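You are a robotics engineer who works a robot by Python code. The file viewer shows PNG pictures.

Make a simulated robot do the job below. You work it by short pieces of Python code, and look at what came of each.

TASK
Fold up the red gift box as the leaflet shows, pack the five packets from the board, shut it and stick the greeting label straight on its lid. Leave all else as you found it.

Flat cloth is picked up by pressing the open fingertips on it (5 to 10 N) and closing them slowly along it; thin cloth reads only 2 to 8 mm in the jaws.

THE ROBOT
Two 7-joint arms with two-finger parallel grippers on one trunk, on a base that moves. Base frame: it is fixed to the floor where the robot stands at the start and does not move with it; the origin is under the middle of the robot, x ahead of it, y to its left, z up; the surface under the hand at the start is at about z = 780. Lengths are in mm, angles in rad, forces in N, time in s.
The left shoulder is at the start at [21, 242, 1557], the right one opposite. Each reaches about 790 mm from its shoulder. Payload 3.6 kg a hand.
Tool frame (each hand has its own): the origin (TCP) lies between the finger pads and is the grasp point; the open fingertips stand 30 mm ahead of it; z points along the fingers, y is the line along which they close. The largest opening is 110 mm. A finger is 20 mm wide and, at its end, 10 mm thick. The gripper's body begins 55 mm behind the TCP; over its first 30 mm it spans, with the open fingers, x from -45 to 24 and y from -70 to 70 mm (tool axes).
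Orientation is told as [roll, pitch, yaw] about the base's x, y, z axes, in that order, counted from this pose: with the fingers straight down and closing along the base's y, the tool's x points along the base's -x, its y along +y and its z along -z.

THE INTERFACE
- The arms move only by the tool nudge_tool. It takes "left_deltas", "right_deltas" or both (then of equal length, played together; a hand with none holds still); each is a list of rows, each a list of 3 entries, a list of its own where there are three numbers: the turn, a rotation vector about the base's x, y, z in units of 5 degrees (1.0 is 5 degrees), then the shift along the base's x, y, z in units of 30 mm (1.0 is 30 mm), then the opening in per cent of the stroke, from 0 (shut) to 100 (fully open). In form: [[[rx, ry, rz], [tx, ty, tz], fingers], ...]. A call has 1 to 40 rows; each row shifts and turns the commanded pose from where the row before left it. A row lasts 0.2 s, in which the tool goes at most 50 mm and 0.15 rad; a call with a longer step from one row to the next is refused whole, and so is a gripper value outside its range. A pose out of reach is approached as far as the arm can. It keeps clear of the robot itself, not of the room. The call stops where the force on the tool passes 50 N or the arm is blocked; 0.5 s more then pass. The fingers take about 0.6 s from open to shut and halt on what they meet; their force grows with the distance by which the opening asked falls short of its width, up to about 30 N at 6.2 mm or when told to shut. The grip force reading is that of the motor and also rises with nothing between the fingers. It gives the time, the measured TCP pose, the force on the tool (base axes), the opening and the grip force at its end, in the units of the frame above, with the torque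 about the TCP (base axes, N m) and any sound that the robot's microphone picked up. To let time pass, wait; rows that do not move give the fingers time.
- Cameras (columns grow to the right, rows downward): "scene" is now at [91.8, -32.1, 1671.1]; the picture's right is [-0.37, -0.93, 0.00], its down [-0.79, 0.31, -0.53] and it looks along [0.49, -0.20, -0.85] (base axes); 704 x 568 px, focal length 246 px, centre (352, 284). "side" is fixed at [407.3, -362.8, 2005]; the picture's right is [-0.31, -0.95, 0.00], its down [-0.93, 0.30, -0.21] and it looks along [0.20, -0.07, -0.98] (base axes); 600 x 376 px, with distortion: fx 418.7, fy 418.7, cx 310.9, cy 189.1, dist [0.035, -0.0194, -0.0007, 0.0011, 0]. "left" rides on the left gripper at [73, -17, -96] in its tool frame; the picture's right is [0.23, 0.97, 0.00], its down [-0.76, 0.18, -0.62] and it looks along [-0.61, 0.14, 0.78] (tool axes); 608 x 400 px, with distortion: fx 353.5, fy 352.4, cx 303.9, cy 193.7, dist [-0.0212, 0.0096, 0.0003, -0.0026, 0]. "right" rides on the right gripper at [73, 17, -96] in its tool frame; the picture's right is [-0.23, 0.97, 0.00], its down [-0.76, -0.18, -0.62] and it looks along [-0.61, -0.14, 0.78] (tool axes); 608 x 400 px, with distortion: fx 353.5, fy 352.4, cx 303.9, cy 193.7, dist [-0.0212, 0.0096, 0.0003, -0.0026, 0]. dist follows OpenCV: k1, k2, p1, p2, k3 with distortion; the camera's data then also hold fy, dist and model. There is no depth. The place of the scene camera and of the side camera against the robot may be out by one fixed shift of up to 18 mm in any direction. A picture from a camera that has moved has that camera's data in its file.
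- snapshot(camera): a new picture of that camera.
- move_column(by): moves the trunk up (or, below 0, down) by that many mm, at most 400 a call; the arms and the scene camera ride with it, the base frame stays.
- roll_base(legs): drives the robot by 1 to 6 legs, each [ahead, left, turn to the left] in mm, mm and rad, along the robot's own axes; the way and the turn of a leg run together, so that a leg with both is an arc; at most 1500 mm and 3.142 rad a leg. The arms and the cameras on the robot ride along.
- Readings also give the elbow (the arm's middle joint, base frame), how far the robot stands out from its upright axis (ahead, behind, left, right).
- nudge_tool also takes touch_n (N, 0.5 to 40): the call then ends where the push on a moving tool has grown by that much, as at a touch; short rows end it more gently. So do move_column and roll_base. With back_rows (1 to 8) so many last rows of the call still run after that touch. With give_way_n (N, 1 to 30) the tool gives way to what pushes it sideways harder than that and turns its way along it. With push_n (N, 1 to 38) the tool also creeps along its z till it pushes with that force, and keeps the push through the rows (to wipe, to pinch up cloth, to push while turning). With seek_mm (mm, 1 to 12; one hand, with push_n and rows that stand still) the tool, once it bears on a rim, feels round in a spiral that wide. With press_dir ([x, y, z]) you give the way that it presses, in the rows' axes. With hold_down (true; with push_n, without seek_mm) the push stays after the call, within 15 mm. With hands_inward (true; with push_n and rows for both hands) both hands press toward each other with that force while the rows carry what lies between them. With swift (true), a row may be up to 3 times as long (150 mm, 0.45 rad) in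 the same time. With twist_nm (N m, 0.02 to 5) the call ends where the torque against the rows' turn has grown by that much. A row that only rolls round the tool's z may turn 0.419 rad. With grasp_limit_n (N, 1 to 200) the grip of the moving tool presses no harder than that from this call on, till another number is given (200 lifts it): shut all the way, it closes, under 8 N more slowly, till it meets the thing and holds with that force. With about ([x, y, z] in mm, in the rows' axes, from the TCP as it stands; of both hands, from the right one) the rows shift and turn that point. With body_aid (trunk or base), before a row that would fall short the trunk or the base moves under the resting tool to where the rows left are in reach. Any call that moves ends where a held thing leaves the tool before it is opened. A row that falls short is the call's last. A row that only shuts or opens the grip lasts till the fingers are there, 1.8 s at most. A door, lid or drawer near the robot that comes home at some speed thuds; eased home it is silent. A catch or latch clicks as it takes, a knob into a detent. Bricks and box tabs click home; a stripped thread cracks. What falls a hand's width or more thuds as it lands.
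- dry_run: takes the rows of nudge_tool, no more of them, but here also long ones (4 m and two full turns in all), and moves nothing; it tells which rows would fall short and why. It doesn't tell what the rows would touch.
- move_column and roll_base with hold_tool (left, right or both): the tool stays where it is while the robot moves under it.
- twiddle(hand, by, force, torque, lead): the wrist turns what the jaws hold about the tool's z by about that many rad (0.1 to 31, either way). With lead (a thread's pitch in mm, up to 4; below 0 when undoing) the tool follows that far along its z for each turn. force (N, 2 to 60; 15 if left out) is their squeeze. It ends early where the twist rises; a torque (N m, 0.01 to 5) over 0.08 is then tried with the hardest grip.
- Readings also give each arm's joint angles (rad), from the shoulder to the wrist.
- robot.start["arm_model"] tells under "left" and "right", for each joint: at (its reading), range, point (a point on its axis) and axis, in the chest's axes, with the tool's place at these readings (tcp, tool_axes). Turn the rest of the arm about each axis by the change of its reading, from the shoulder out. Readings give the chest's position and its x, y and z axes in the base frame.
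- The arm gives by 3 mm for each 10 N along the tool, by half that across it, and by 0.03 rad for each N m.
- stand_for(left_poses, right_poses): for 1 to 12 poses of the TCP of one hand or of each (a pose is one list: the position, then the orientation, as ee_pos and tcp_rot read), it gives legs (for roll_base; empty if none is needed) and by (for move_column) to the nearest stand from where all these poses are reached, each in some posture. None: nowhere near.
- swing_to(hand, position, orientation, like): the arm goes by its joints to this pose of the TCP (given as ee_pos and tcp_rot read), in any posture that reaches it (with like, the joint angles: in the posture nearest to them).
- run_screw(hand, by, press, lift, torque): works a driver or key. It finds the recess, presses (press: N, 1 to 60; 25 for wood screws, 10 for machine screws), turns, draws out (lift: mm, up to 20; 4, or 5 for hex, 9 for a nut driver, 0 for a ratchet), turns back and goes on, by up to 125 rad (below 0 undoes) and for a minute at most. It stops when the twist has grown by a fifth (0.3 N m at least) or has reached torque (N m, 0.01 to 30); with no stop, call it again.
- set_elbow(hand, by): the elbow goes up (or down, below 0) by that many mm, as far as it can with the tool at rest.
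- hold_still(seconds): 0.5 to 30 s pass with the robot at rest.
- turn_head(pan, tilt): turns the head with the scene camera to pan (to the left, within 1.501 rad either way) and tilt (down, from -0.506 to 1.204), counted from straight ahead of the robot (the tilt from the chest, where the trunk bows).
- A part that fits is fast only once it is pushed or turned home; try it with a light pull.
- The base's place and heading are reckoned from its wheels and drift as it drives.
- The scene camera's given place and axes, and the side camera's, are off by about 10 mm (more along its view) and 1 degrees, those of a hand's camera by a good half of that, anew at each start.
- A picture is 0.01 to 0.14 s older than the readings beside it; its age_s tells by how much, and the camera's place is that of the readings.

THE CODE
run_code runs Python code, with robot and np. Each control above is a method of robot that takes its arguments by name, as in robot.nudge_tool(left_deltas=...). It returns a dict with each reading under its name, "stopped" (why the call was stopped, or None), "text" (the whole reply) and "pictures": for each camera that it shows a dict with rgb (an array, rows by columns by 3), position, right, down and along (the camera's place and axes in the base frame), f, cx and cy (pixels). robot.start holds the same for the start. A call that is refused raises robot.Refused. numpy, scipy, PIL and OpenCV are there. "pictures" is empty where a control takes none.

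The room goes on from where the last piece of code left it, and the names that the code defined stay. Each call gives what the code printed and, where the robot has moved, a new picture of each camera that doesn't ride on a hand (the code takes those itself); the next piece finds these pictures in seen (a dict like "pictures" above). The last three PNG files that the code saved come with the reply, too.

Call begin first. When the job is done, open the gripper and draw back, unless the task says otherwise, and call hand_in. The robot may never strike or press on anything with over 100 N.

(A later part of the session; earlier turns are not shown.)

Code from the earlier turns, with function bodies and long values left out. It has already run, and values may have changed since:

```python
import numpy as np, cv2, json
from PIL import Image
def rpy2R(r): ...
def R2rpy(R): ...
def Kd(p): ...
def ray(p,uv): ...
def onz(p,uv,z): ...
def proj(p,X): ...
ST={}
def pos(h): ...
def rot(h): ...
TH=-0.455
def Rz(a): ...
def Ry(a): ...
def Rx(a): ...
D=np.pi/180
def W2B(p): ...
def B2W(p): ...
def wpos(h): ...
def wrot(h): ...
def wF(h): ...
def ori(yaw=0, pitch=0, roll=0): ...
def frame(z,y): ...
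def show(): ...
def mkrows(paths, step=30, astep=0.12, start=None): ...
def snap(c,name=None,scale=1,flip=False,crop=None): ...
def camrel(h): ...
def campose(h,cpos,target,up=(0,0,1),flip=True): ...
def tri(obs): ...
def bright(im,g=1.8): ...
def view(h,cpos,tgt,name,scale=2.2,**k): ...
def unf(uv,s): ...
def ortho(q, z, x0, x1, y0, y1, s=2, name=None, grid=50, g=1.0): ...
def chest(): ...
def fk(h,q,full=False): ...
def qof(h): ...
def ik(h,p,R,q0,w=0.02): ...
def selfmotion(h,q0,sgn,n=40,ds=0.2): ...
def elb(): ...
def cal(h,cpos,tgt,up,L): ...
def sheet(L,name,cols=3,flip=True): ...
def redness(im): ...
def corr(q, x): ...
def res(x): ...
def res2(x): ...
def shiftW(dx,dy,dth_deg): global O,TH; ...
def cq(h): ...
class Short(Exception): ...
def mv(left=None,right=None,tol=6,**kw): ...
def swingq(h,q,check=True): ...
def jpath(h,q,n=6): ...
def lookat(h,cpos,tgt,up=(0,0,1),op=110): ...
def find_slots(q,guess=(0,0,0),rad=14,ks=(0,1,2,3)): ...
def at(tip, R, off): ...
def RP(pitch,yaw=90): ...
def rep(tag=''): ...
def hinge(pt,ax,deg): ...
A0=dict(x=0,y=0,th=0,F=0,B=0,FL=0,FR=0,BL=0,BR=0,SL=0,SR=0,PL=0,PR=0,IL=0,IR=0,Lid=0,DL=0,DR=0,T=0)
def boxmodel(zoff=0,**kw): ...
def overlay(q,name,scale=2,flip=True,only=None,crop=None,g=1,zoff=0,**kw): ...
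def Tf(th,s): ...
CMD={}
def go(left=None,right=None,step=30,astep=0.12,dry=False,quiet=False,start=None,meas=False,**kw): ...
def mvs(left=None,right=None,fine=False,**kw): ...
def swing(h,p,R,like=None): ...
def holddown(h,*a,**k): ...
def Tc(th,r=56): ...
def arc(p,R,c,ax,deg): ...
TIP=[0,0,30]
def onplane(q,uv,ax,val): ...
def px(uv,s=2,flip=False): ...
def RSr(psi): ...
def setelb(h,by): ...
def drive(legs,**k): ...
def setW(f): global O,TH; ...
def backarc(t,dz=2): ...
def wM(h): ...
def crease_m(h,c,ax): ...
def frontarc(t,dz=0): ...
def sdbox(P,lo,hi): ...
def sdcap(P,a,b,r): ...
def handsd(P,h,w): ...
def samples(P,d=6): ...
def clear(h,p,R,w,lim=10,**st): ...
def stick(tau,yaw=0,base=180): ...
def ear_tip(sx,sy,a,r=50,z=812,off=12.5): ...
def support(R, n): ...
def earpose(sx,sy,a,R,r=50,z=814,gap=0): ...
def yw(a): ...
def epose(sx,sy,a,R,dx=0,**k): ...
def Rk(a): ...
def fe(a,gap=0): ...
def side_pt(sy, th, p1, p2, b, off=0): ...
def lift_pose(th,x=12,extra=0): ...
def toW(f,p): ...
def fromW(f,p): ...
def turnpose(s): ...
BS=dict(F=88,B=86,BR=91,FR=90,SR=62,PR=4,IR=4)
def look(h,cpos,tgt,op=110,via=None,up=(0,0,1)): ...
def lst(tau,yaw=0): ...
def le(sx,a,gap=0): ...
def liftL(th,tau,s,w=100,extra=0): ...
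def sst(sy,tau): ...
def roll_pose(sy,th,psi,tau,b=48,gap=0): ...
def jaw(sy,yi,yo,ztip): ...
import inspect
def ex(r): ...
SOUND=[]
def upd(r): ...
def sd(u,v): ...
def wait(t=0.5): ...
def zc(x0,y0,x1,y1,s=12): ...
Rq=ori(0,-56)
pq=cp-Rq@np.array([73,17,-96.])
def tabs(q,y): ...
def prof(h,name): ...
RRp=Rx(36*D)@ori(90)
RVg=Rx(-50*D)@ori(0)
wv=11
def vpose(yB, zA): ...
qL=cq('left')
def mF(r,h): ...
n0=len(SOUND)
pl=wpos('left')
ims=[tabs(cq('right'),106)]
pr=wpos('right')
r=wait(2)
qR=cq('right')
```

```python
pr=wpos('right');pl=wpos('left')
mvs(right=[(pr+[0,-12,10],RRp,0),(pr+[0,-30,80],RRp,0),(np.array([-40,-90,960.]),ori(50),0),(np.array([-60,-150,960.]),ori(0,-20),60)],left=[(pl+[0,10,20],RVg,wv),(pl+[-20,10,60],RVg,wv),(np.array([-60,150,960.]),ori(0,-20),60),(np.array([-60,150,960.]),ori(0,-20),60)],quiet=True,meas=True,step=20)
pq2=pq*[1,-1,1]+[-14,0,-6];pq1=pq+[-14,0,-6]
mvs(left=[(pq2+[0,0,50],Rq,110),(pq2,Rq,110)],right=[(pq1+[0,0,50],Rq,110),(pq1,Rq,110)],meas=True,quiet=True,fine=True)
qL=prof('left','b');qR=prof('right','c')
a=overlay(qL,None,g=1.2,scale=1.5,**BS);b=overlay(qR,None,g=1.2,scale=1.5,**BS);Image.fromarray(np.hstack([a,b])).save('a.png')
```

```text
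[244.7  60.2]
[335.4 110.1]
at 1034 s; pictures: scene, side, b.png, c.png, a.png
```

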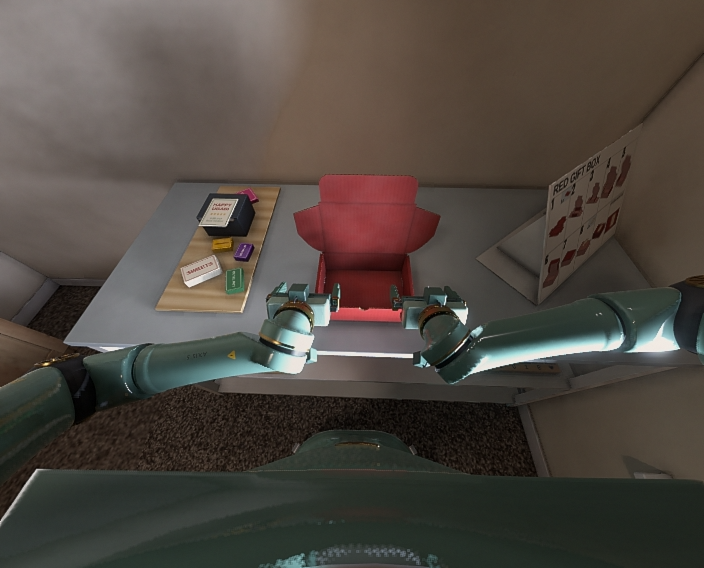

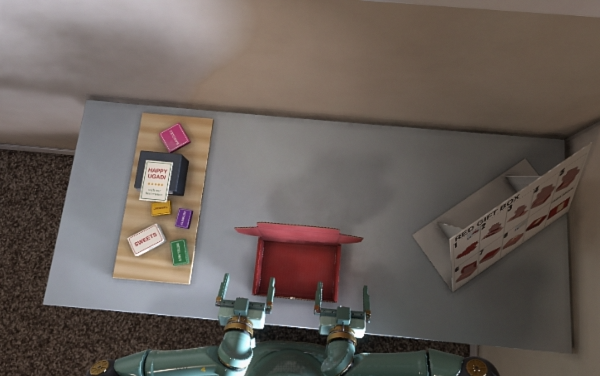

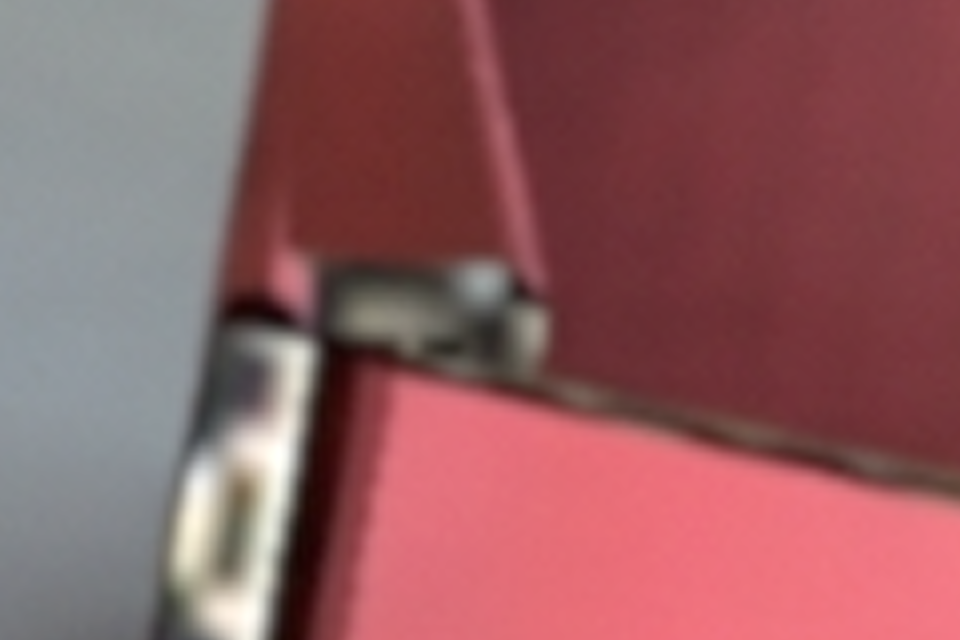

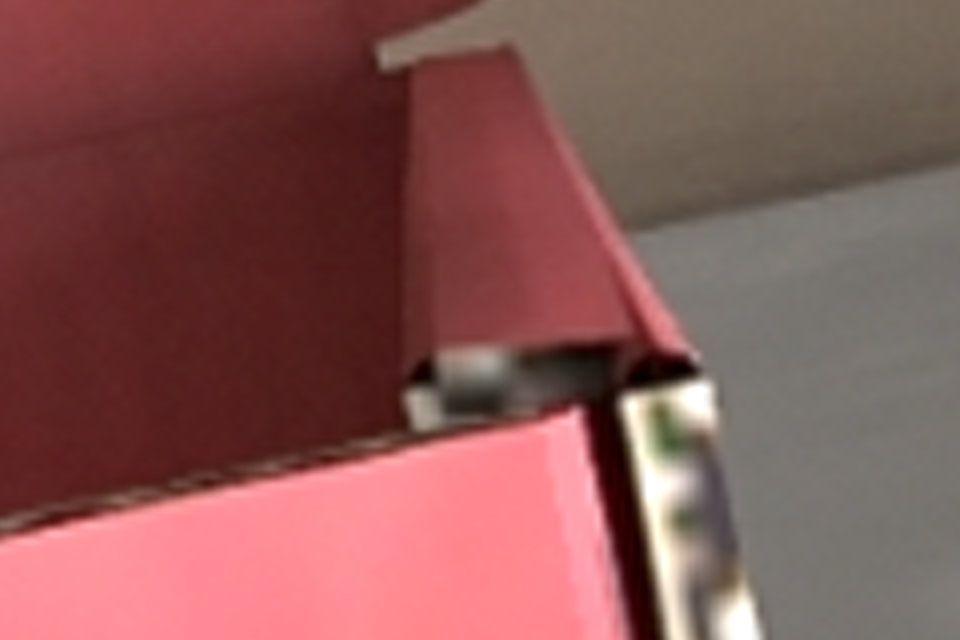

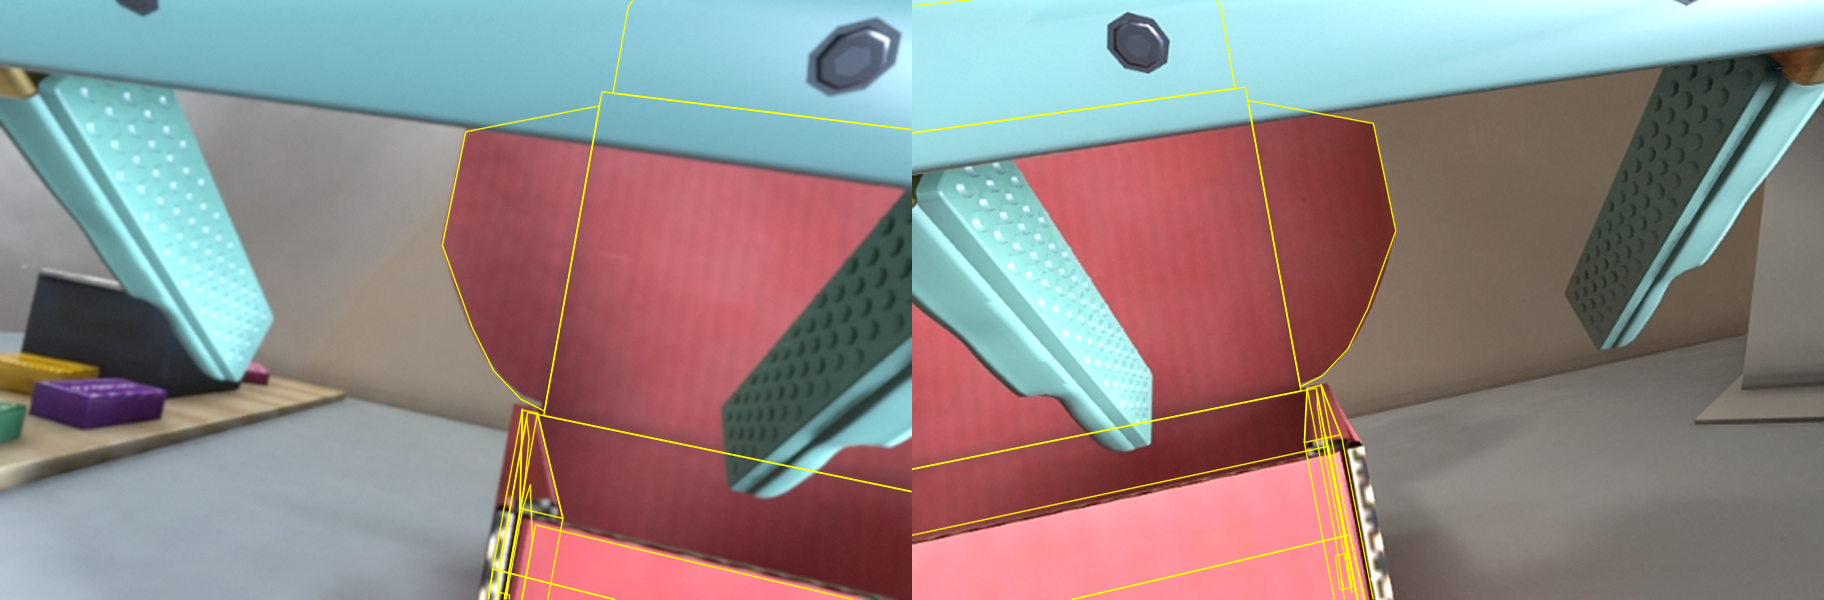

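```python
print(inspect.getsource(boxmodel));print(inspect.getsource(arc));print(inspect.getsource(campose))
mvs(left=[(pq2+[-10,20,70],Rq,110)],right=[(pq1+[-10,-20,70],Rq,110)],quiet=True)
Rl=ori(-25,-60);Rr=ori(25,-60)
mvs(left=[(np.array([-75,110,1000.]),Rl,110)],right=[(np.array([-75,-110,1000.]),Rr,110)],quiet=True);elb()
qL=cq('left');qR=cq('right')
overlay(qL,'a',g=1.2,**BS);overlay(qR,'b',g=1.2,**BS)
```

```text
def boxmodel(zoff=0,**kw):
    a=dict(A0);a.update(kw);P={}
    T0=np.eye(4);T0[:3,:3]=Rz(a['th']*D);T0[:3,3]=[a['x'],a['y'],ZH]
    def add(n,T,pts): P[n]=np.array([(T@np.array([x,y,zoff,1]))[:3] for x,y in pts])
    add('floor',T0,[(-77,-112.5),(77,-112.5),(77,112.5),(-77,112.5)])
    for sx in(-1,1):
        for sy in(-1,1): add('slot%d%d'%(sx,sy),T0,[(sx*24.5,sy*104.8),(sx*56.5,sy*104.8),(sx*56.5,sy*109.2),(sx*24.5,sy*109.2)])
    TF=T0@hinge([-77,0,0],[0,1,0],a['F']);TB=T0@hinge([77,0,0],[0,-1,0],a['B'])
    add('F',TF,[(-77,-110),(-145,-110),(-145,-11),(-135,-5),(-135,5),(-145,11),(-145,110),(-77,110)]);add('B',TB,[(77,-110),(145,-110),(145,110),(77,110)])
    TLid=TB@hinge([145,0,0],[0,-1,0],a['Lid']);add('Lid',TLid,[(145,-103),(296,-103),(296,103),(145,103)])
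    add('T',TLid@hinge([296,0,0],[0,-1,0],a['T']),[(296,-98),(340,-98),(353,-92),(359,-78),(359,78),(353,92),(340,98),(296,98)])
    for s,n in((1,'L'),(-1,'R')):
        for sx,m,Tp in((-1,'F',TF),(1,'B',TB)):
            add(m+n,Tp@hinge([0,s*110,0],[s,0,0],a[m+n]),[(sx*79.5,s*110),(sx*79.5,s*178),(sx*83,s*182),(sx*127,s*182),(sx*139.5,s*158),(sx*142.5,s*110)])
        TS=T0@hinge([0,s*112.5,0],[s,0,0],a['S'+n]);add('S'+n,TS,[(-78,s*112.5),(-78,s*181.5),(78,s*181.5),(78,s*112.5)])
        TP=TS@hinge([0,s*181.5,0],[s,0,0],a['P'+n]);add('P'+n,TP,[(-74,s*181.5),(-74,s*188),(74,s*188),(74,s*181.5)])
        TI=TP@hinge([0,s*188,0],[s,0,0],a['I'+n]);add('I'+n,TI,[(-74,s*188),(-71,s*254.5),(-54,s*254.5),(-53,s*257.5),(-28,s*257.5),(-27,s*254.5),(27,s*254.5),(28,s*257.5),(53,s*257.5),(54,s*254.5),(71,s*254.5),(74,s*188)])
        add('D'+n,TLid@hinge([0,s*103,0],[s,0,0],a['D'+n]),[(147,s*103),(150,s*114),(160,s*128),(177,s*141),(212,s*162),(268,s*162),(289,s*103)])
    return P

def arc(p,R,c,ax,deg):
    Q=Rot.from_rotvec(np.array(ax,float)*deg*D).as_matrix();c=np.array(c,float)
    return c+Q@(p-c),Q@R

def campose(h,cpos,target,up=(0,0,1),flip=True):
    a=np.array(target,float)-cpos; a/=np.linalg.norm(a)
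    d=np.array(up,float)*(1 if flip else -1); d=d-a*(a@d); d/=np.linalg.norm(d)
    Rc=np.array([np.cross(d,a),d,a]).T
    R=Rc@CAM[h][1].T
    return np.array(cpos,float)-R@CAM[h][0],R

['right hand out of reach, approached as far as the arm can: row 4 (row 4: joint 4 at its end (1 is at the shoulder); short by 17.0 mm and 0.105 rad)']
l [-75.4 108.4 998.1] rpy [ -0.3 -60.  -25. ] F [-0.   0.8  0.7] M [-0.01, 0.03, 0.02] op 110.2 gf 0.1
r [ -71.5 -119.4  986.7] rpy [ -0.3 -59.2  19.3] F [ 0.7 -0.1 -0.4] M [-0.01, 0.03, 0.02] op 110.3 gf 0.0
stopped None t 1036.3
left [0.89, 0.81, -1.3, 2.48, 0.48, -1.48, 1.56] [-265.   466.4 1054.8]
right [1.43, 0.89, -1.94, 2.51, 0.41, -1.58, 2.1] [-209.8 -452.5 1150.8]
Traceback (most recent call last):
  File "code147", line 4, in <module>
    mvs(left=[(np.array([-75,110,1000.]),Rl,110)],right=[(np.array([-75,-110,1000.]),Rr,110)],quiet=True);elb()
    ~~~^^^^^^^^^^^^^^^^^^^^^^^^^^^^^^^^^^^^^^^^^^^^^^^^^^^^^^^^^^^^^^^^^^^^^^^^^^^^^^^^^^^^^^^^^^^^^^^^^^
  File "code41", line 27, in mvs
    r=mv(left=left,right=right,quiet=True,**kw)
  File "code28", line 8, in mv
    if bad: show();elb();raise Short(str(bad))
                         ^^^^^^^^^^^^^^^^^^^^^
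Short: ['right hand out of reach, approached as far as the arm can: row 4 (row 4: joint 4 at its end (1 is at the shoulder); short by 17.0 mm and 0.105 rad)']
at 1036 s; pictures: scene, side
```

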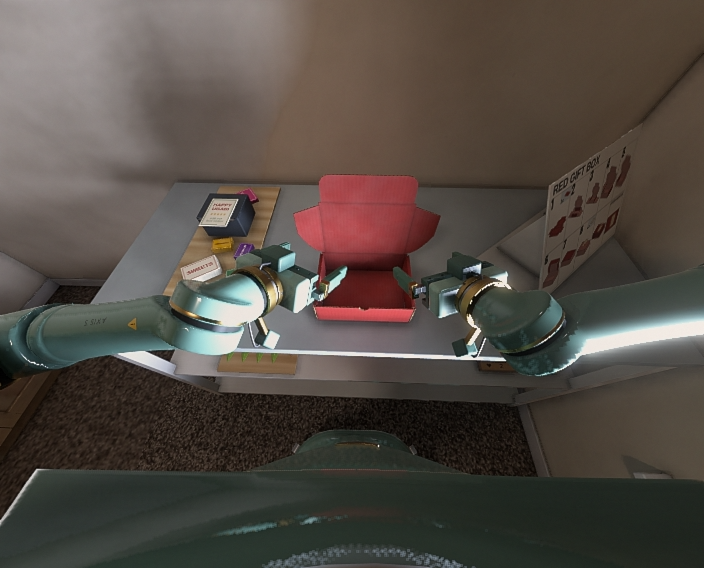

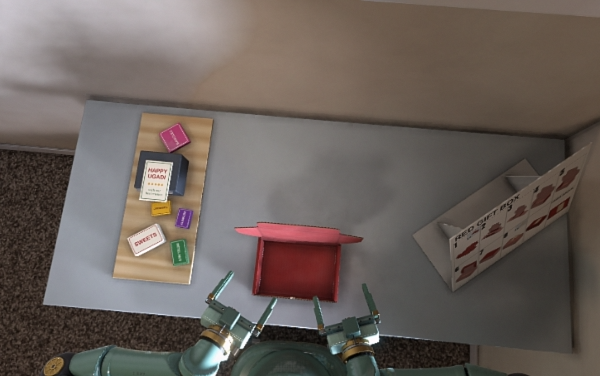

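```python
wait();qL=cq('left');qR=cq('right')
overlay(qL,'a',g=1.2,**BS);overlay(qR,'b',g=1.2,**BS)
```

```text
at 1037 s; pictures: scene, side, a.png, b.png
```

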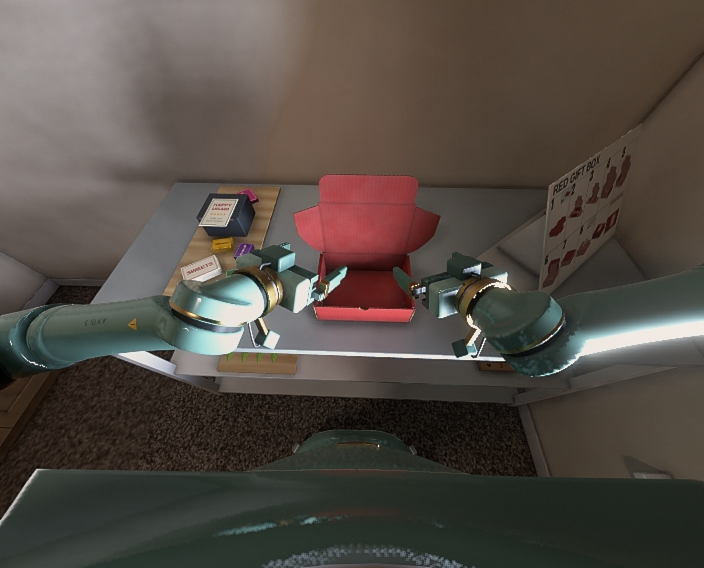

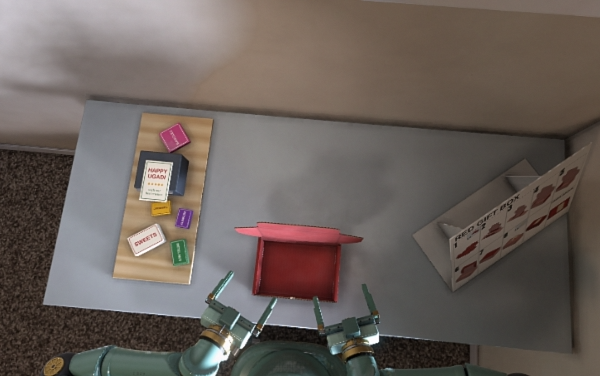

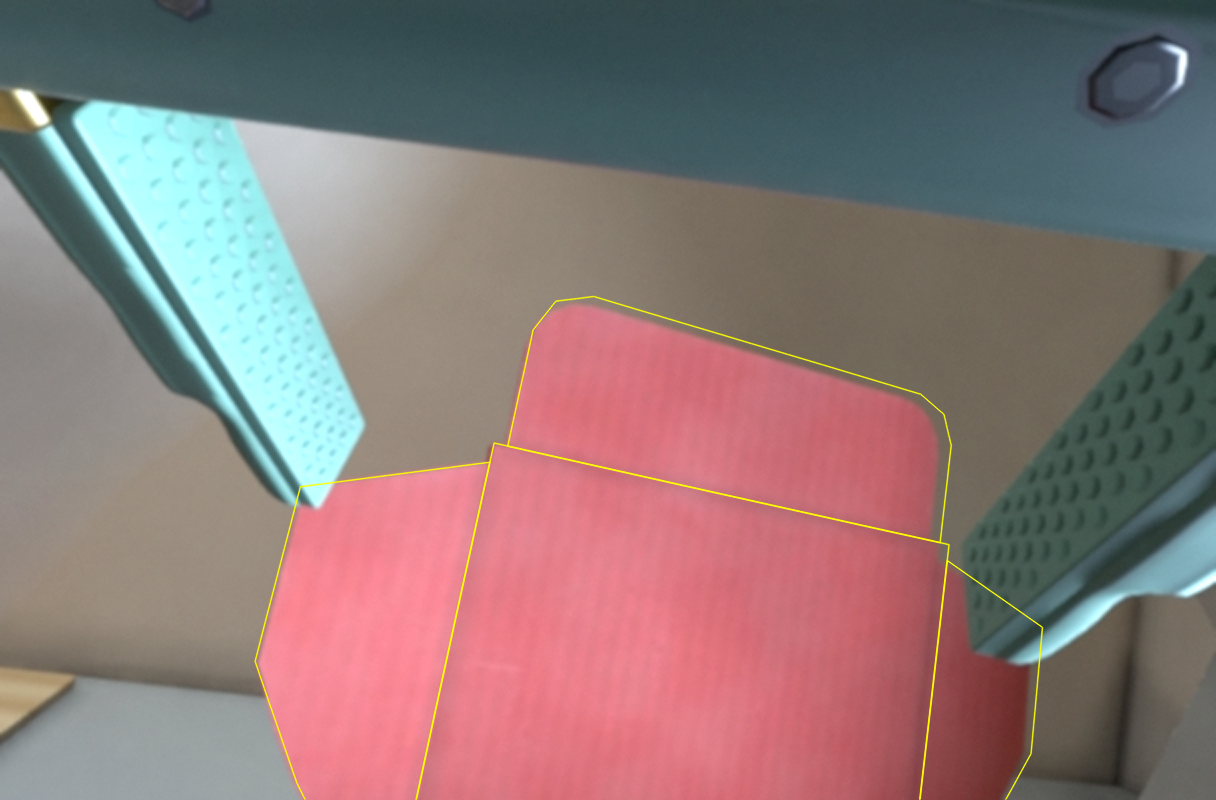

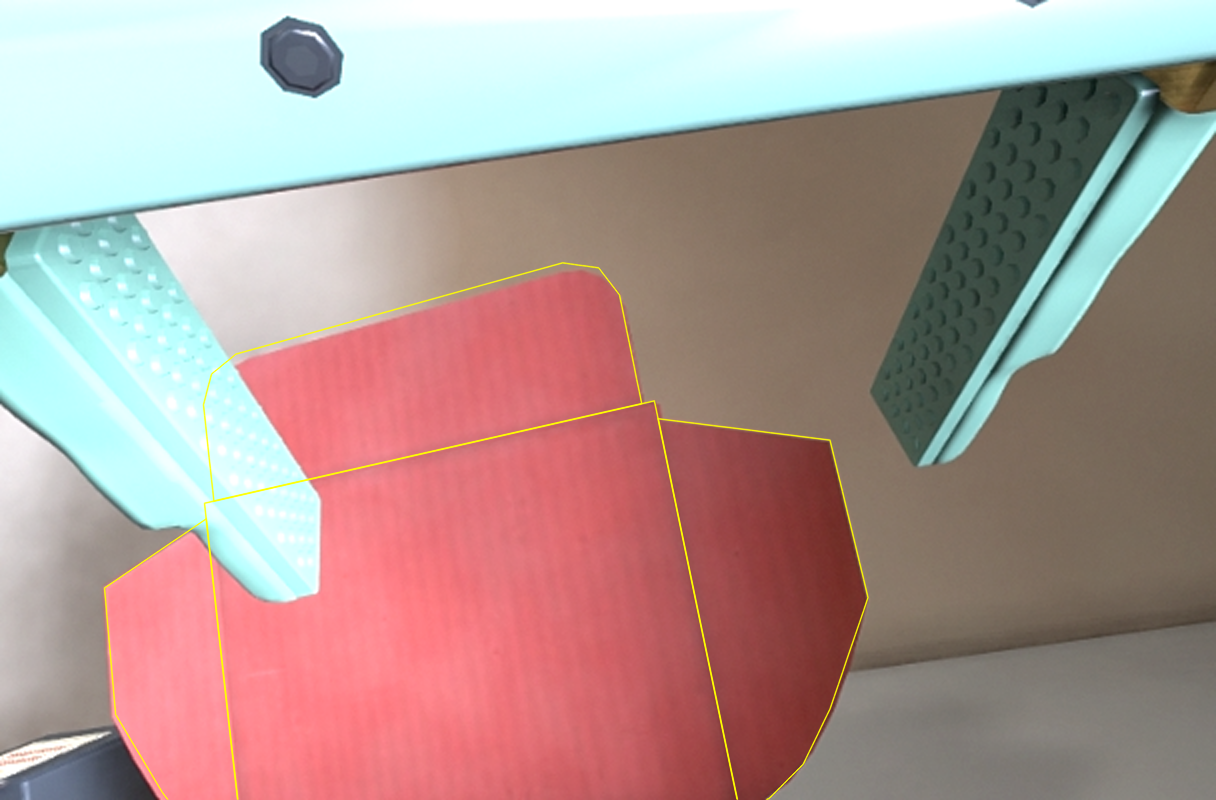

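```python
for n,a,b in(('creaseR',(933,541),(642,404)),('dustR_wide',(1024,745),(868,598)),('dustL_wide',(259,661),(113,712)),('tuckR_corner',(922,405),(601,275))):
    X,e=tri([(qL,px(a,2,True)),(qR,px(b,2,True))]);print(n,B2W(X),np.round(e,1))
print(boxmodel(**BS)['T'][[0,3]],A0)
C=np.array([84,0,1000.]);yR=-25
Rg=ori(90);pg=np.array([C[0]+0.7,yR,C[2]+15+30])
wp=[(np.array([-20,-100,1060.]),ori(45,-30),40),(pg+[0,0,60],Rg,40),(pg,Rg,40)]+[arc(pg,Rg,C,[0,-1,0],a)+(0,) for a in range(13,105,13)]
print(wp[-1][0],wp[-1][1][:,2])
go(right=wp,dry=True,meas=True,step=45,astep=.14)
q=qof('right')
for p,R,_ in wp:
    q,e1,e2=ik('right',p,R,q);print(np.round(q,2),round(e1,1),fk('right',q,True)[2][3])
```

```text
creaseR [  88.2  -97.7 1000.9] [0. 0.]
dustR_wide [  85.5 -162.5  917.4] [1.6 1.6]
dustL_wide [ 79.4 160.5 918. ] [0.3 0.3]
tuckR_corner [  99.4  -90.2 1060.6] [2. 2.]
[[  84.6  -98.  1000.9]
 [  86.8  -78.  1063.8]] {'x': 0, 'y': 0, 'th': 0, 'F': 0, 'B': 0, 'FL': 0, 'FR': 0, 'BL': 0, 'BR': 0, 'SL': 0, 'SR': 0, 'PL': 0, 'PR': 0, 'IL': 0, 'IR': 0, 'Lid': 0, 'DL': 0, 'DR': 0, 'T': 0}
[ 40.2 -25.  989.8] [1.  0.  0.2]
30 every row is in reach
[ 1.7  0.8 -1.5  2.1  1.7 -1.4  1. ] 0.0 [-186.5 -438.9 1216.4]
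[ 1.8  0.1 -1.5  1.   2.3 -2.1  0.1] 0.1 [-109.2 -235.7 1250.7]
[ 1.7  0.1 -1.5  1.1  2.2 -2.   0.1] 0.0 [-107.6 -240.3 1214.9]
[ 1.6  0.3 -1.5  1.4  1.9 -1.9  0.2] 0.0 [-110.9 -275.9 1208.4]
[ 1.6  0.3 -1.5  1.6  1.6 -1.8  0.3] 0.0 [-115.2 -297.4 1198.9]
[ 1.6  0.4 -1.6  1.8  1.4 -1.8  0.5] 0.0 [-119.1 -309.  1185.2]
[ 1.5  0.4 -1.6  1.9  1.1 -1.9  0.7] 0.0 [-122.8 -312.8 1166.6]
[ 1.5  0.4 -1.7  2.   0.8 -2.   0.8] 0.0 [-126.9 -310.9 1144.6]
[ 1.4  0.3 -1.8  2.   0.5 -2.   0.9] 0.0 [-131.4 -304.5 1123.1]
[ 1.3  0.3 -1.9  1.9  0.3 -2.1  1.1] 0.0 [-136.4 -294.  1102.5]
[ 1.3  0.3 -2.   1.7  0.1 -2.2  1.2] 0.0 [-142.9 -279.5 1081.7]
at 1037 s; pictures: scene, side
```

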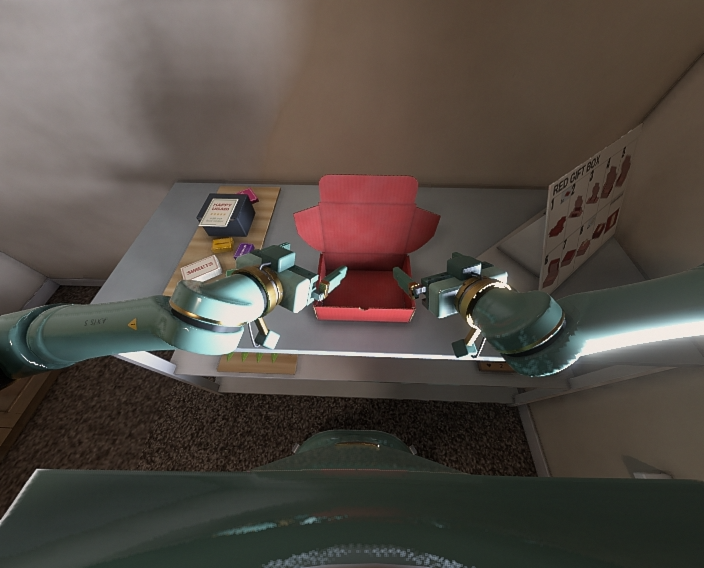

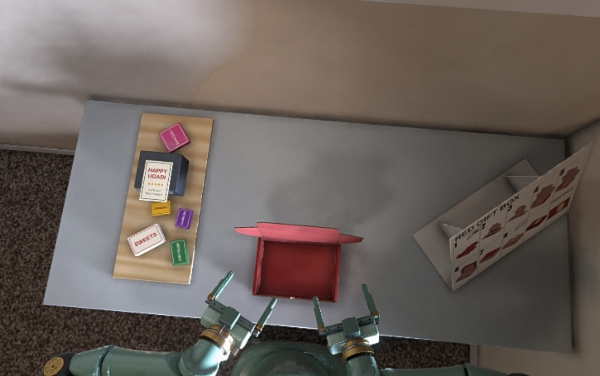

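```python
C=np.array([87,0,1000.5]);pg=np.array([C[0],yR,C[2]+15+30])
RH=Rx(-22*D)@ori(0)
pH=at(np.array([-35,110,862.]),RH,TIP)
mvs(left=[(np.array([-60,150,960.]),ori(0,-25),0),(pH+[0,5,15],RH,0),(pH,RH,0)],right=[(np.array([-20,-100,1060.]),ori(45,-30),50),(pg+[-40,0,70],Rg,50),(pg+[5,0,65],Rg,50)],meas=True,quiet=True,fine=True)
r=go(left=[(pH-[0,0,14],RH,0)],step=1.5,touch_n=4,quiet=True);wait();pl=wpos('left');go(left=[(pl-[0,0,4],RH,0)],step=1,quiet=True);wait();rep();elb()
qR=cq('right');overlay(qR,'a',g=1.2,**dict(BS,Lid=-1,T=-5))
```

```text
L [-34.9 122.5 879.4] [0.6 0.7 8.3] R [  91.9  -25.9 1109. ] [-1.  -0.7  0.1] None
left [0.87, 0.56, -0.97, 1.74, 1.68, -1.73, 1.43] [-234.8  403.  1027.4]
right [1.97, 0.09, -1.83, 0.98, 2.52, -1.87, -0.11] [-115.  -224.9 1296.1]
at 1047 s; pictures: scene, side, a.png
```

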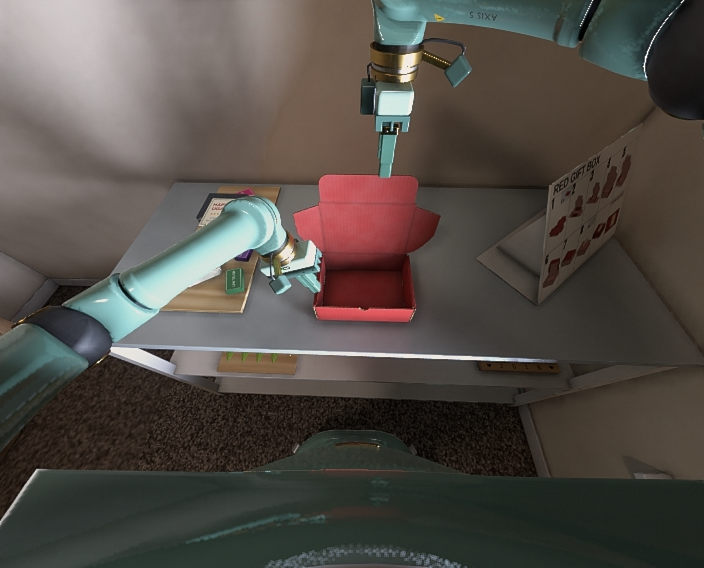

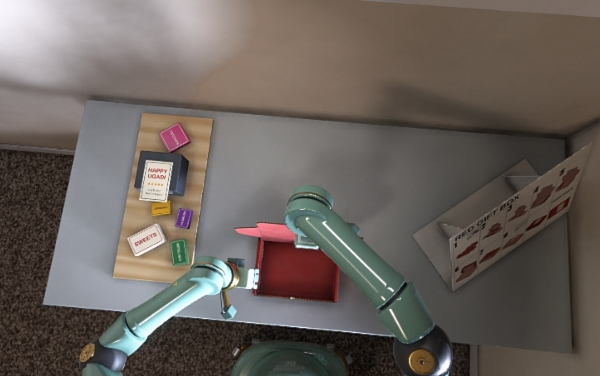

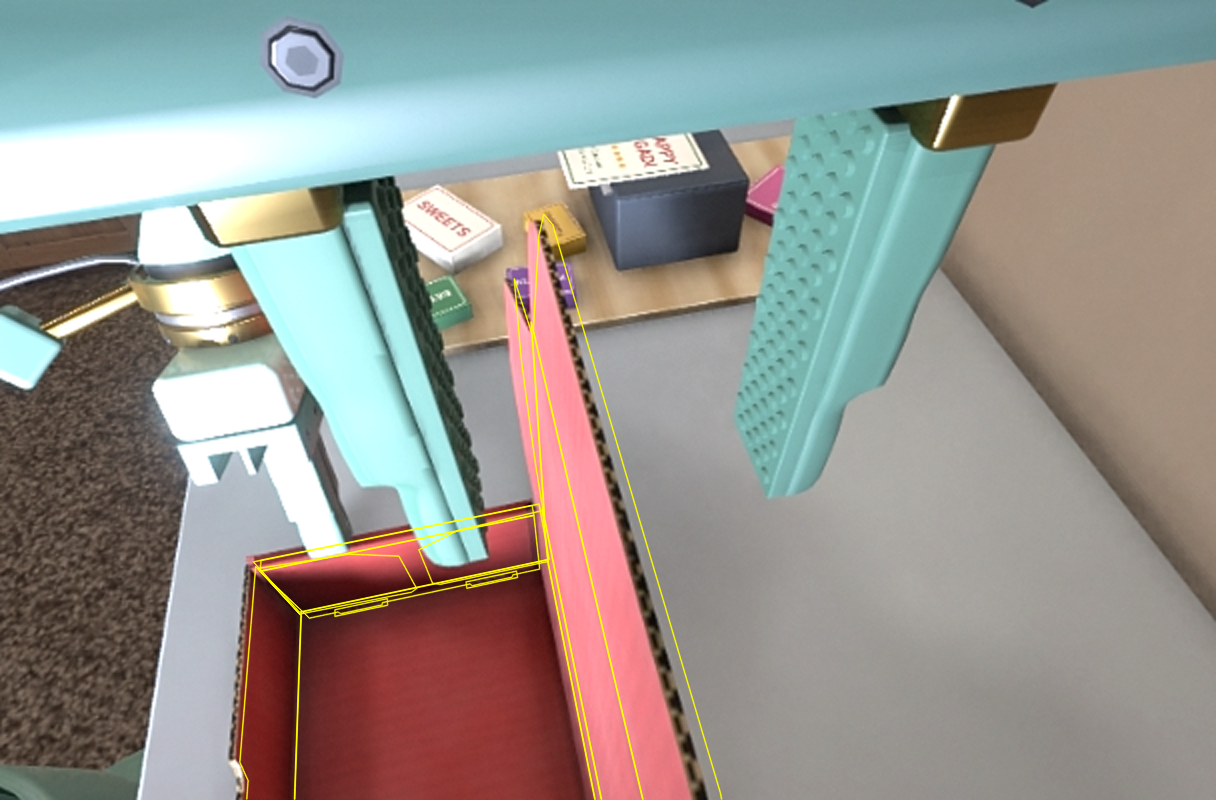

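```python
C=np.array([85,0,1000.3]);pg=np.array([C[0],yR,C[2]+15+30])
r=go(right=[(pg+[3,0,0],Rg,44)],step=10,touch_n=4,quiet=True);print(ex(r))
mvs(right=[(pg,Rg,44)],quiet=True,meas=True,fine=True);rep()
pl=wpos('left');go(left=[(pl-[0,0,4],RH,0)],step=1,quiet=True,meas=True)
go(right=[(pg,Rg,0)],quiet=True,grasp_limit_n=16);wait(1.2);show()
for a0,a1 in((0,35),(35,70)):
    r=mv(right=[arc(pg,Rg,C,[0,-1,0],a)+(0,) for a in np.linspace(a0,a1,8)[1:]],quiet=True);r=wait();print(a1,wpos('right'),mF(r,'right'),wM('right'),mF(r,'left'),ST['right_opening'])
qR=cq('right');overlay(qR,'a',g=1.2,**dict(BS,Lid=0,T=72))
```

```text
[]
 L [-34.9 122.6 879.4] [0.6 1.1 6.9] R [  86.3  -23.7 1044.9] [ 1.1 -0.2 -0.5] None
l [-34.6 122.4 878.9] rpy [-22.2   0.    0. ] F [-1.9  1.7 17. ] M [-0.04, 0.15, -0.03] op 0.3 gf 23.2
r [  84.1  -23.5 1045.9] rpy [-0.1 -0.1 90. ] F [-1.1 -0.3  3.3] M [0.02, 0.01, 0.04] op 2.4 gf 15.2
stopped None t 1057.2
35 [  59.5  -23.4 1037. ] [-1.5 -1.1  2.3] [0.2 0.2 0.1] [-1.9  2.3 15.6] 2.4
70 [  42.5  -22.7 1014.6] [-1.4 -1.1  2. ] [-0.1  0.1 -0.3] [-0.2  0.8 14.9] 2.4
at 1062 s; pictures: scene, side, a.png
```

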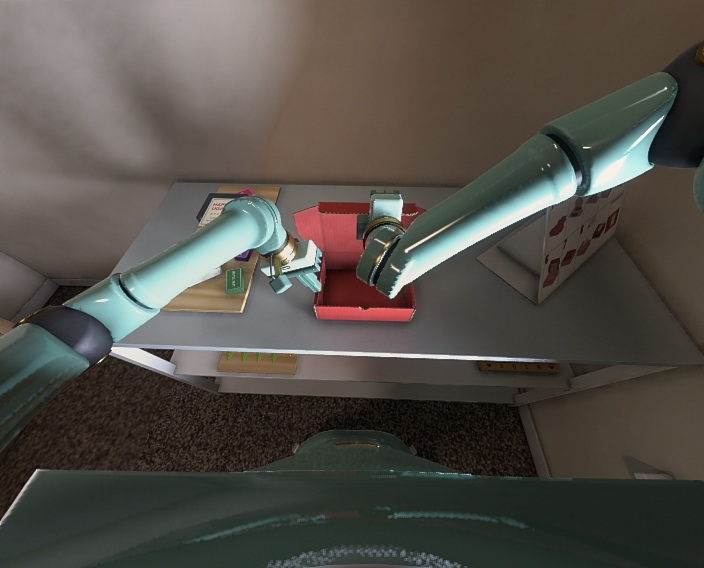

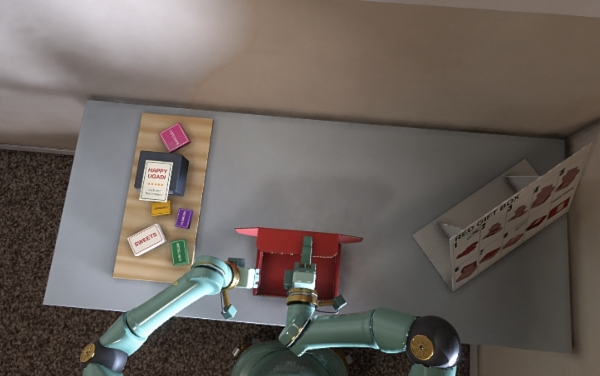

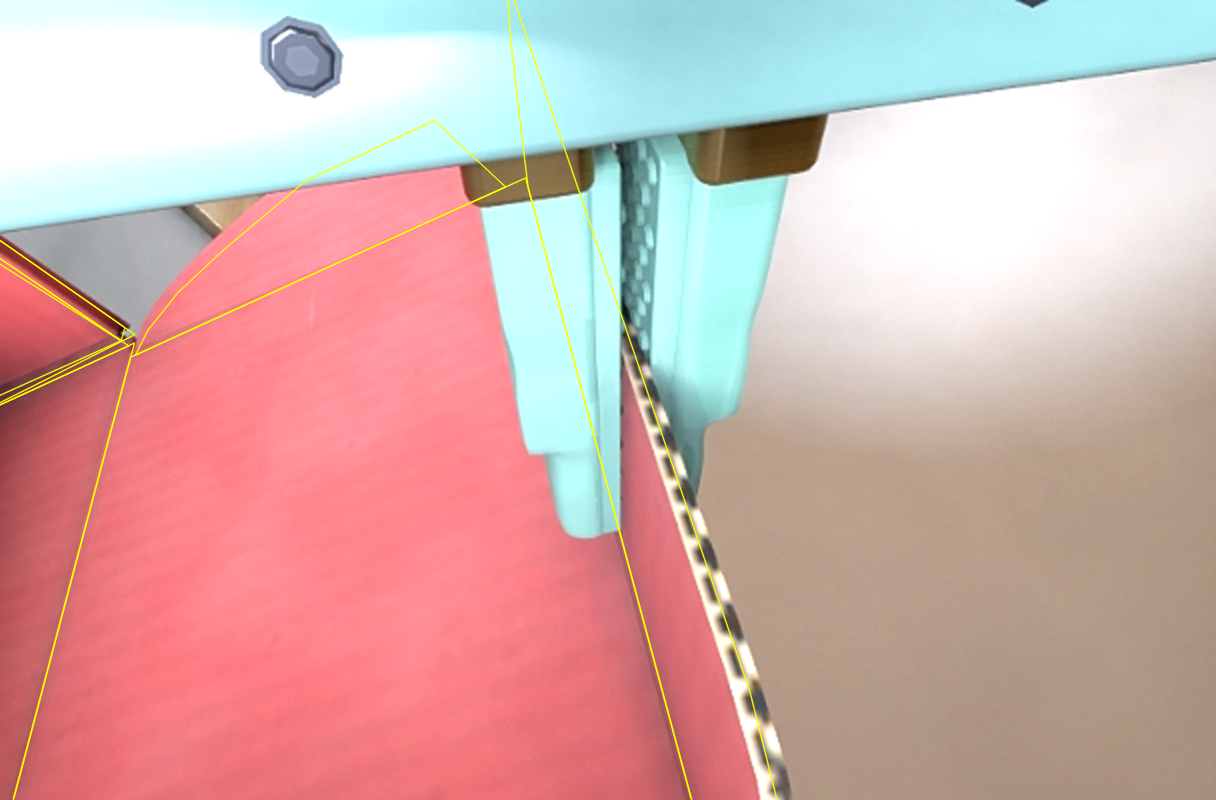

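```python
def avgM(h,n=6):
    M=[];F=[]
    for i in range(n):
        r=wait();M.append(wM(h));F.append(mF(r,h))
    return np.mean(F,0),np.mean(M,0)
def cm(h,Cc,n=4):
    F,M=avgM(h,n);p=wpos(h);return F,M+np.cross((p-Cc)/1000,F)
mv(right=[arc(pg,Rg,C,[0,-1,0],a)+(0,) for a in np.linspace(70,101,8)[1:]],quiet=True)
F,M=cm('right',C);print(101,F,np.round(M*1000))
for a0,a1 in((101,85),(85,72),(72,64)):
    mv(right=[arc(pg,Rg,C,[0,-1,0],a)+(0,) for a in np.linspace(a0,a1,4)[1:]],quiet=True)
    F,M=cm('right',C);print(a1,F,np.round(M*1000))
p,R=arc(pg,Rg,C,[0,-1,0],66)
go(right=[(p,R,0),],quiet=True);go(right=[(p,R,30)],quiet=True,grasp_limit_n=200);wait(1)
qR=cq('right');overlay(qR,'a',g=1.2,**dict(BS,Lid=0,T=68))
```

```text
101 [-1.4  1.4  0. ] [ -41.  320. -100.]
85 [-0.9  1.2  0. ] [  -8.  207. -103.]
72 [-0.3 -1.2  0.6] [-14.  35.  48.]
64 [ 0.  -0.5  0.2] [-16.  23.  25.]
at 1077 s; pictures: scene, side, a.png
```

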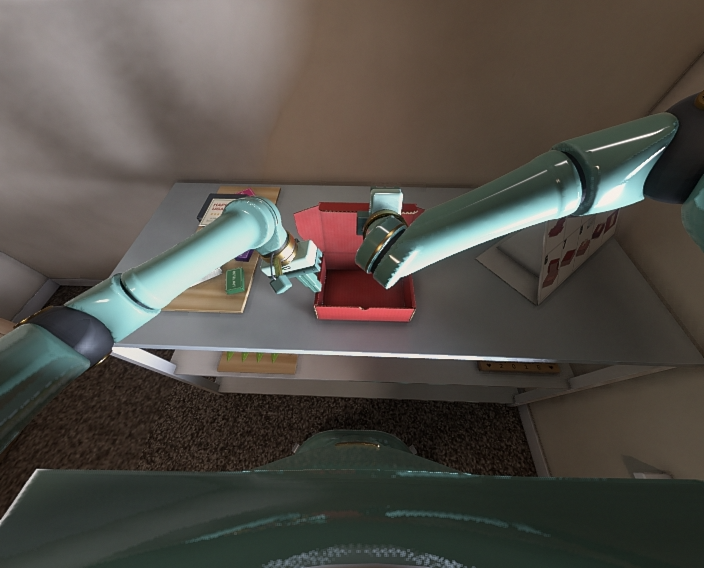

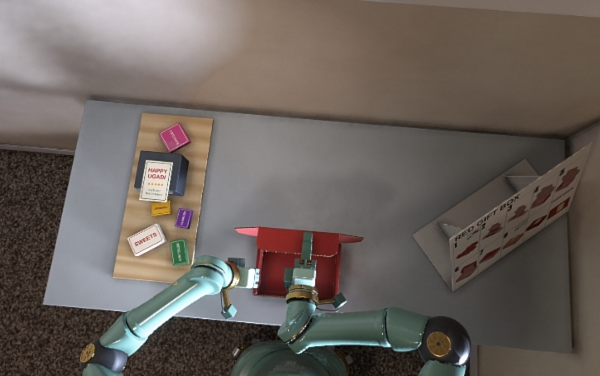

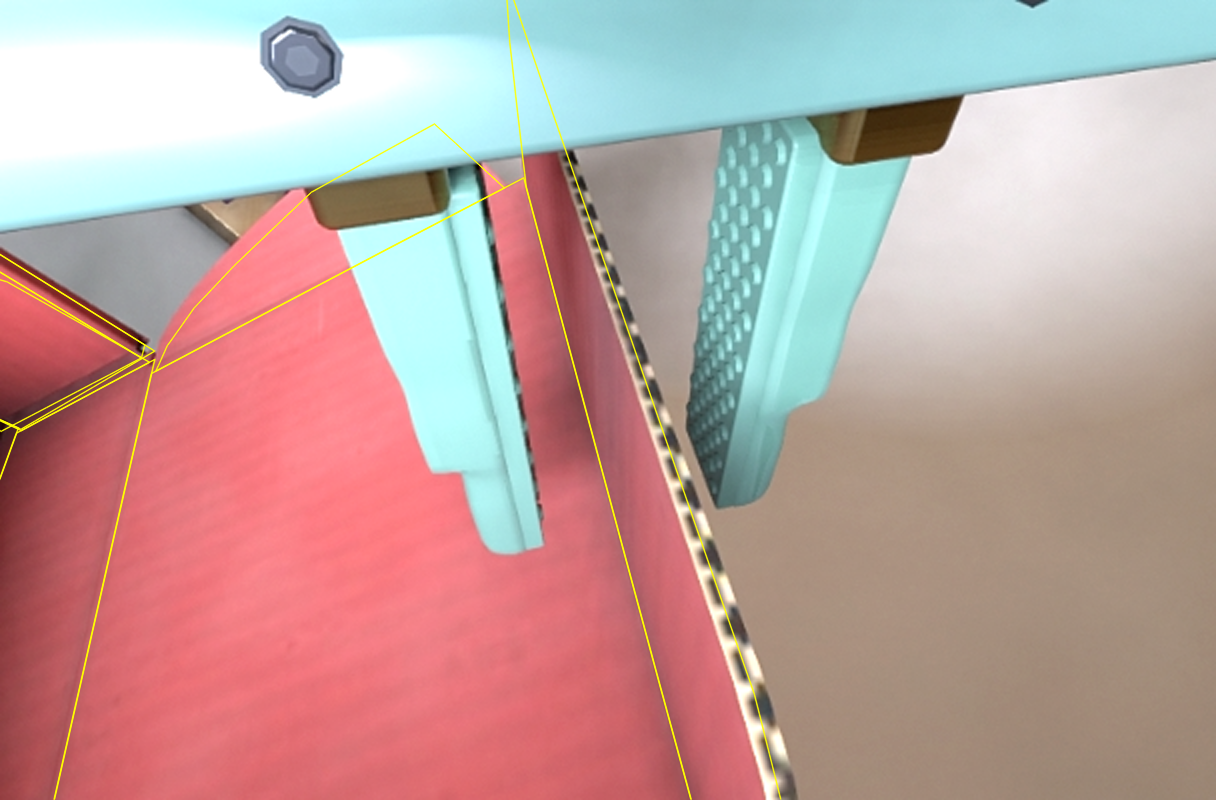

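```python
BS.update(T=68,Lid=0,DL=5,DR=0)
p=wpos('right');R=wrot('right');pl=wpos('left')
mvs(right=[(p-70*R[:,2],R,30)],left=[(pl+[0,5,40],RH,0)],quiet=True,meas=True)
HL=np.array([79.0,0,849.5])
def lidf(al): return np.array([-np.sin(al*D),0,np.cos(al*D)]),np.array([-np.cos(al*D),0,-np.sin(al*D)])
def dpose(sy,al,ph,back=0,s0=100,w0=36,ga=35,H=None):
    H=HL if H is None else H
    u,n=lidf(al);w=sy*np.array([0,1,0])*np.cos(ph*D)+n*np.sin(ph*D)
    b=u*np.cos(ga*D)+w*np.sin(ga*D);x=-u*np.sin(ga*D)+w*np.cos(ga*D);z=-b
    R=np.array([x,np.cross(z,x),z]).T
    tip=H+np.array([0,sy*103,0])+u*s0+w*w0
    return tip+b*(30+back),R
for sy,h in((1,'left'),(-1,'right')):
    q=qof(h)
    for al,ph in((-2,0),(-2,30),(-2,60),(-2,100),(20,92),(35,92),(50,92)):
        p,R=dpose(sy,al,ph);st=dict(BS,Lid=al+2,DL=ph,DR=ph)
        q,e1,e2=ik(h,p,R,q)
        print(h,al,ph,p,[c for c in clear(h,p,R,2.5,lim=14,**st) if not c.startswith('fing-D')],np.round(q,2),round(e1,1),p-190*R[:,2])
```

```text
left -2 0 [ 83.3 156.2 974. ] [] [ 1.1  0.4 -0.6  1.2  2.  -2.  -0.4] 0.0 [  88.8  265.2 1129.5]
left -2 30 [ 56.8 149.1 974.9] [] [ 0.8  0.4 -0.6  1.7  1.6 -1.8  0.2] 0.0 [   7.7  243.5 1132.4]
left -2 60 [ 37.3 129.6 975.6] [] [ 0.7  0.4 -0.6  1.9  1.2 -2.   0.9] 0.0 [ -51.6  184.1 1134.4]
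left -2 100 [ 31.   93.8 975.8] ['fing-T 10', 'body-T 2'] [ 0.7 -0.1 -0.6  1.9  0.8 -2.4  1.6] 0.0 [ -70.8   74.8 1135.1]
left 20 92 [-13.6 101.1 948.4] ['fing-T 14', 'body-T 8'] [ 0.5  0.3 -0.9  2.1  0.3 -1.9  1.6] 0.0 [-169.2   97.3 1057.4]
left 35 92 [-36.  101.1 921. ] ['fing-T 14', 'body-T 9'] [ 0.5  0.5 -1.2  2.1 -0.1 -1.7  1.8] 0.0 [-214.5   97.3  986.1]
left 50 92 [-50.6 101.1 888.8] ['fing-T 14', 'body-T 9'] [ 0.5  0.5 -1.4  1.9 -0.6 -1.6  2.1] 0.0 [-239.8   97.3  905.5]
right -2 0 [  83.3 -156.2  974. ] [] [ 1.1  0.6 -0.9  1.3  2.1 -1.8 -0.5] 0.0 [  88.8 -265.2 1129.5]
right -2 30 [  56.8 -149.1  974.9] [] [ 1.   0.7 -0.8  1.7  1.7 -1.5  0.1] 0.0 [   7.7 -243.5 1132.4]
right -2 60 [  37.3 -129.6  975.6] [] [ 0.9  0.7 -0.9  2.   1.3 -1.6  1. ] 0.0 [ -51.6 -184.1 1134.4]
right -2 100 [ 31.  -93.8 975.8] ['fing-T 10', 'body-T 2'] [ 0.9  0.4 -0.9  1.9  1.2 -2.4  2. ] 0.0 [ -70.8  -74.8 1135.1]
right 20 92 [ -13.6 -101.1  948.4] ['fing-T 14', 'body-T 8'] [ 0.9  0.6 -1.3  2.2  0.6 -2.   2. ] 0.0 [-169.2  -97.3 1057.4]
right 35 92 [ -36.  -101.1  921. ] ['fing-T 14', 'body-T 9'] [ 0.8  0.6 -1.5  2.1  0.1 -1.9  2.2] 0.0 [-214.5  -97.3  986.1]
right 50 92 [ -50.6 -101.1  888.8] ['fing-T 14', 'body-T 9'] [ 0.8  0.6 -1.7  2.  -0.3 -1.9  2.4] 0.0 [-239.8  -97.3  905.5]
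at 1079 s; pictures: scene, side
```

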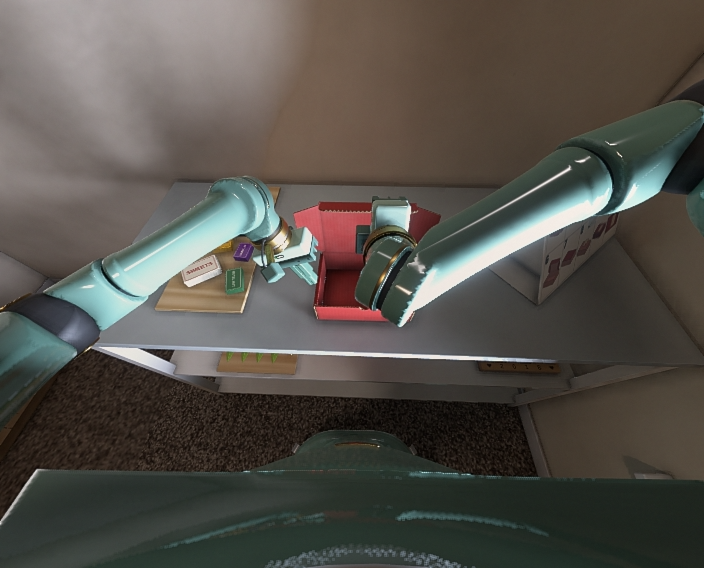

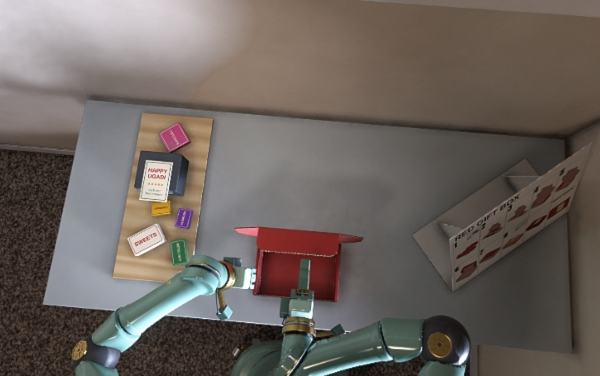

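```python
DP=dict(s0=98,w0=36,ga=45)
for sy,h in((1,'left'),(-1,'right')):
    q=qof(h)
    for al,ph in((-2,0),(-2,60),(-2,100),(42,92)):
        p,R=dpose(sy,al,ph,**DP);st=dict(BS,Lid=al+2,DL=ph,DR=ph)
        q,e1,e2=ik(h,p,R,q)
        print(h,al,ph,p,[c for c in clear(h,p,R,2.5,lim=14,**st) if not c.startswith('fing-D')],np.round(q,2),round(e1,1),p-190*R[:,2])
    p,R=dpose(sy,-2,0,back=45,**DP);print('cam',p+R@np.array([78,-17*sy,-103]),'wrist',p-190*R[:,2])
```

```text
left -2 0 [ 83.2 160.2 968.6] [] [ 1.   0.3 -0.5  1.2  2.  -2.  -0.5] 0.1 [  87.8  294.6 1102.9]
left -2 60 [ 33.6 131.6 970.4] [] [ 0.5  0.1 -0.3  2.   1.  -1.9  0.5] 0.0 [ -77.9  198.8 1108.7]
left -2 100 [ 26.9  93.1 970.6] ['body-T 7'] [ 0.5 -0.2 -0.5  1.9  0.2 -2.1  1.2] 0.0 [-100.7   69.7 1109.5]
left 42 92 [-43.3 101.  899.8] [] [ 0.4  0.4 -1.2  1.9 -0.7 -1.4  2. ] 0.0 [-232.9   96.3  909.8]
cam [  67.9  320.  1018.7] wrist [  89.   326.4 1134.7]
right -2 0 [  83.2 -160.2  968.6] [] [ 1.   0.6 -0.7  1.2  2.2 -1.8 -0.6] 0.0 [  87.8 -294.6 1102.9]
right -2 60 [  33.6 -131.6  970.4] [] [ 0.5  0.4 -0.4  2.1  1.1 -1.7  0.7] 0.0 [ -77.9 -198.8 1108.7]
right -2 100 [ 26.9 -93.1 970.6] ['body-T 7'] [ 0.5 -0.  -0.5  2.   0.4 -2.1  1.3] 0.0 [-100.7  -69.7 1109.5]
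right 42 92 [ -43.3 -101.   899.8] [] [ 0.4  0.5 -1.2  2.  -0.7 -1.5  2.1] 0.0 [-232.9  -96.3  909.8]
cam [  67.9 -320.  1018.7] wrist [  89.  -326.4 1134.7]
at 1079 s; pictures: none, as the robot has not moved
```

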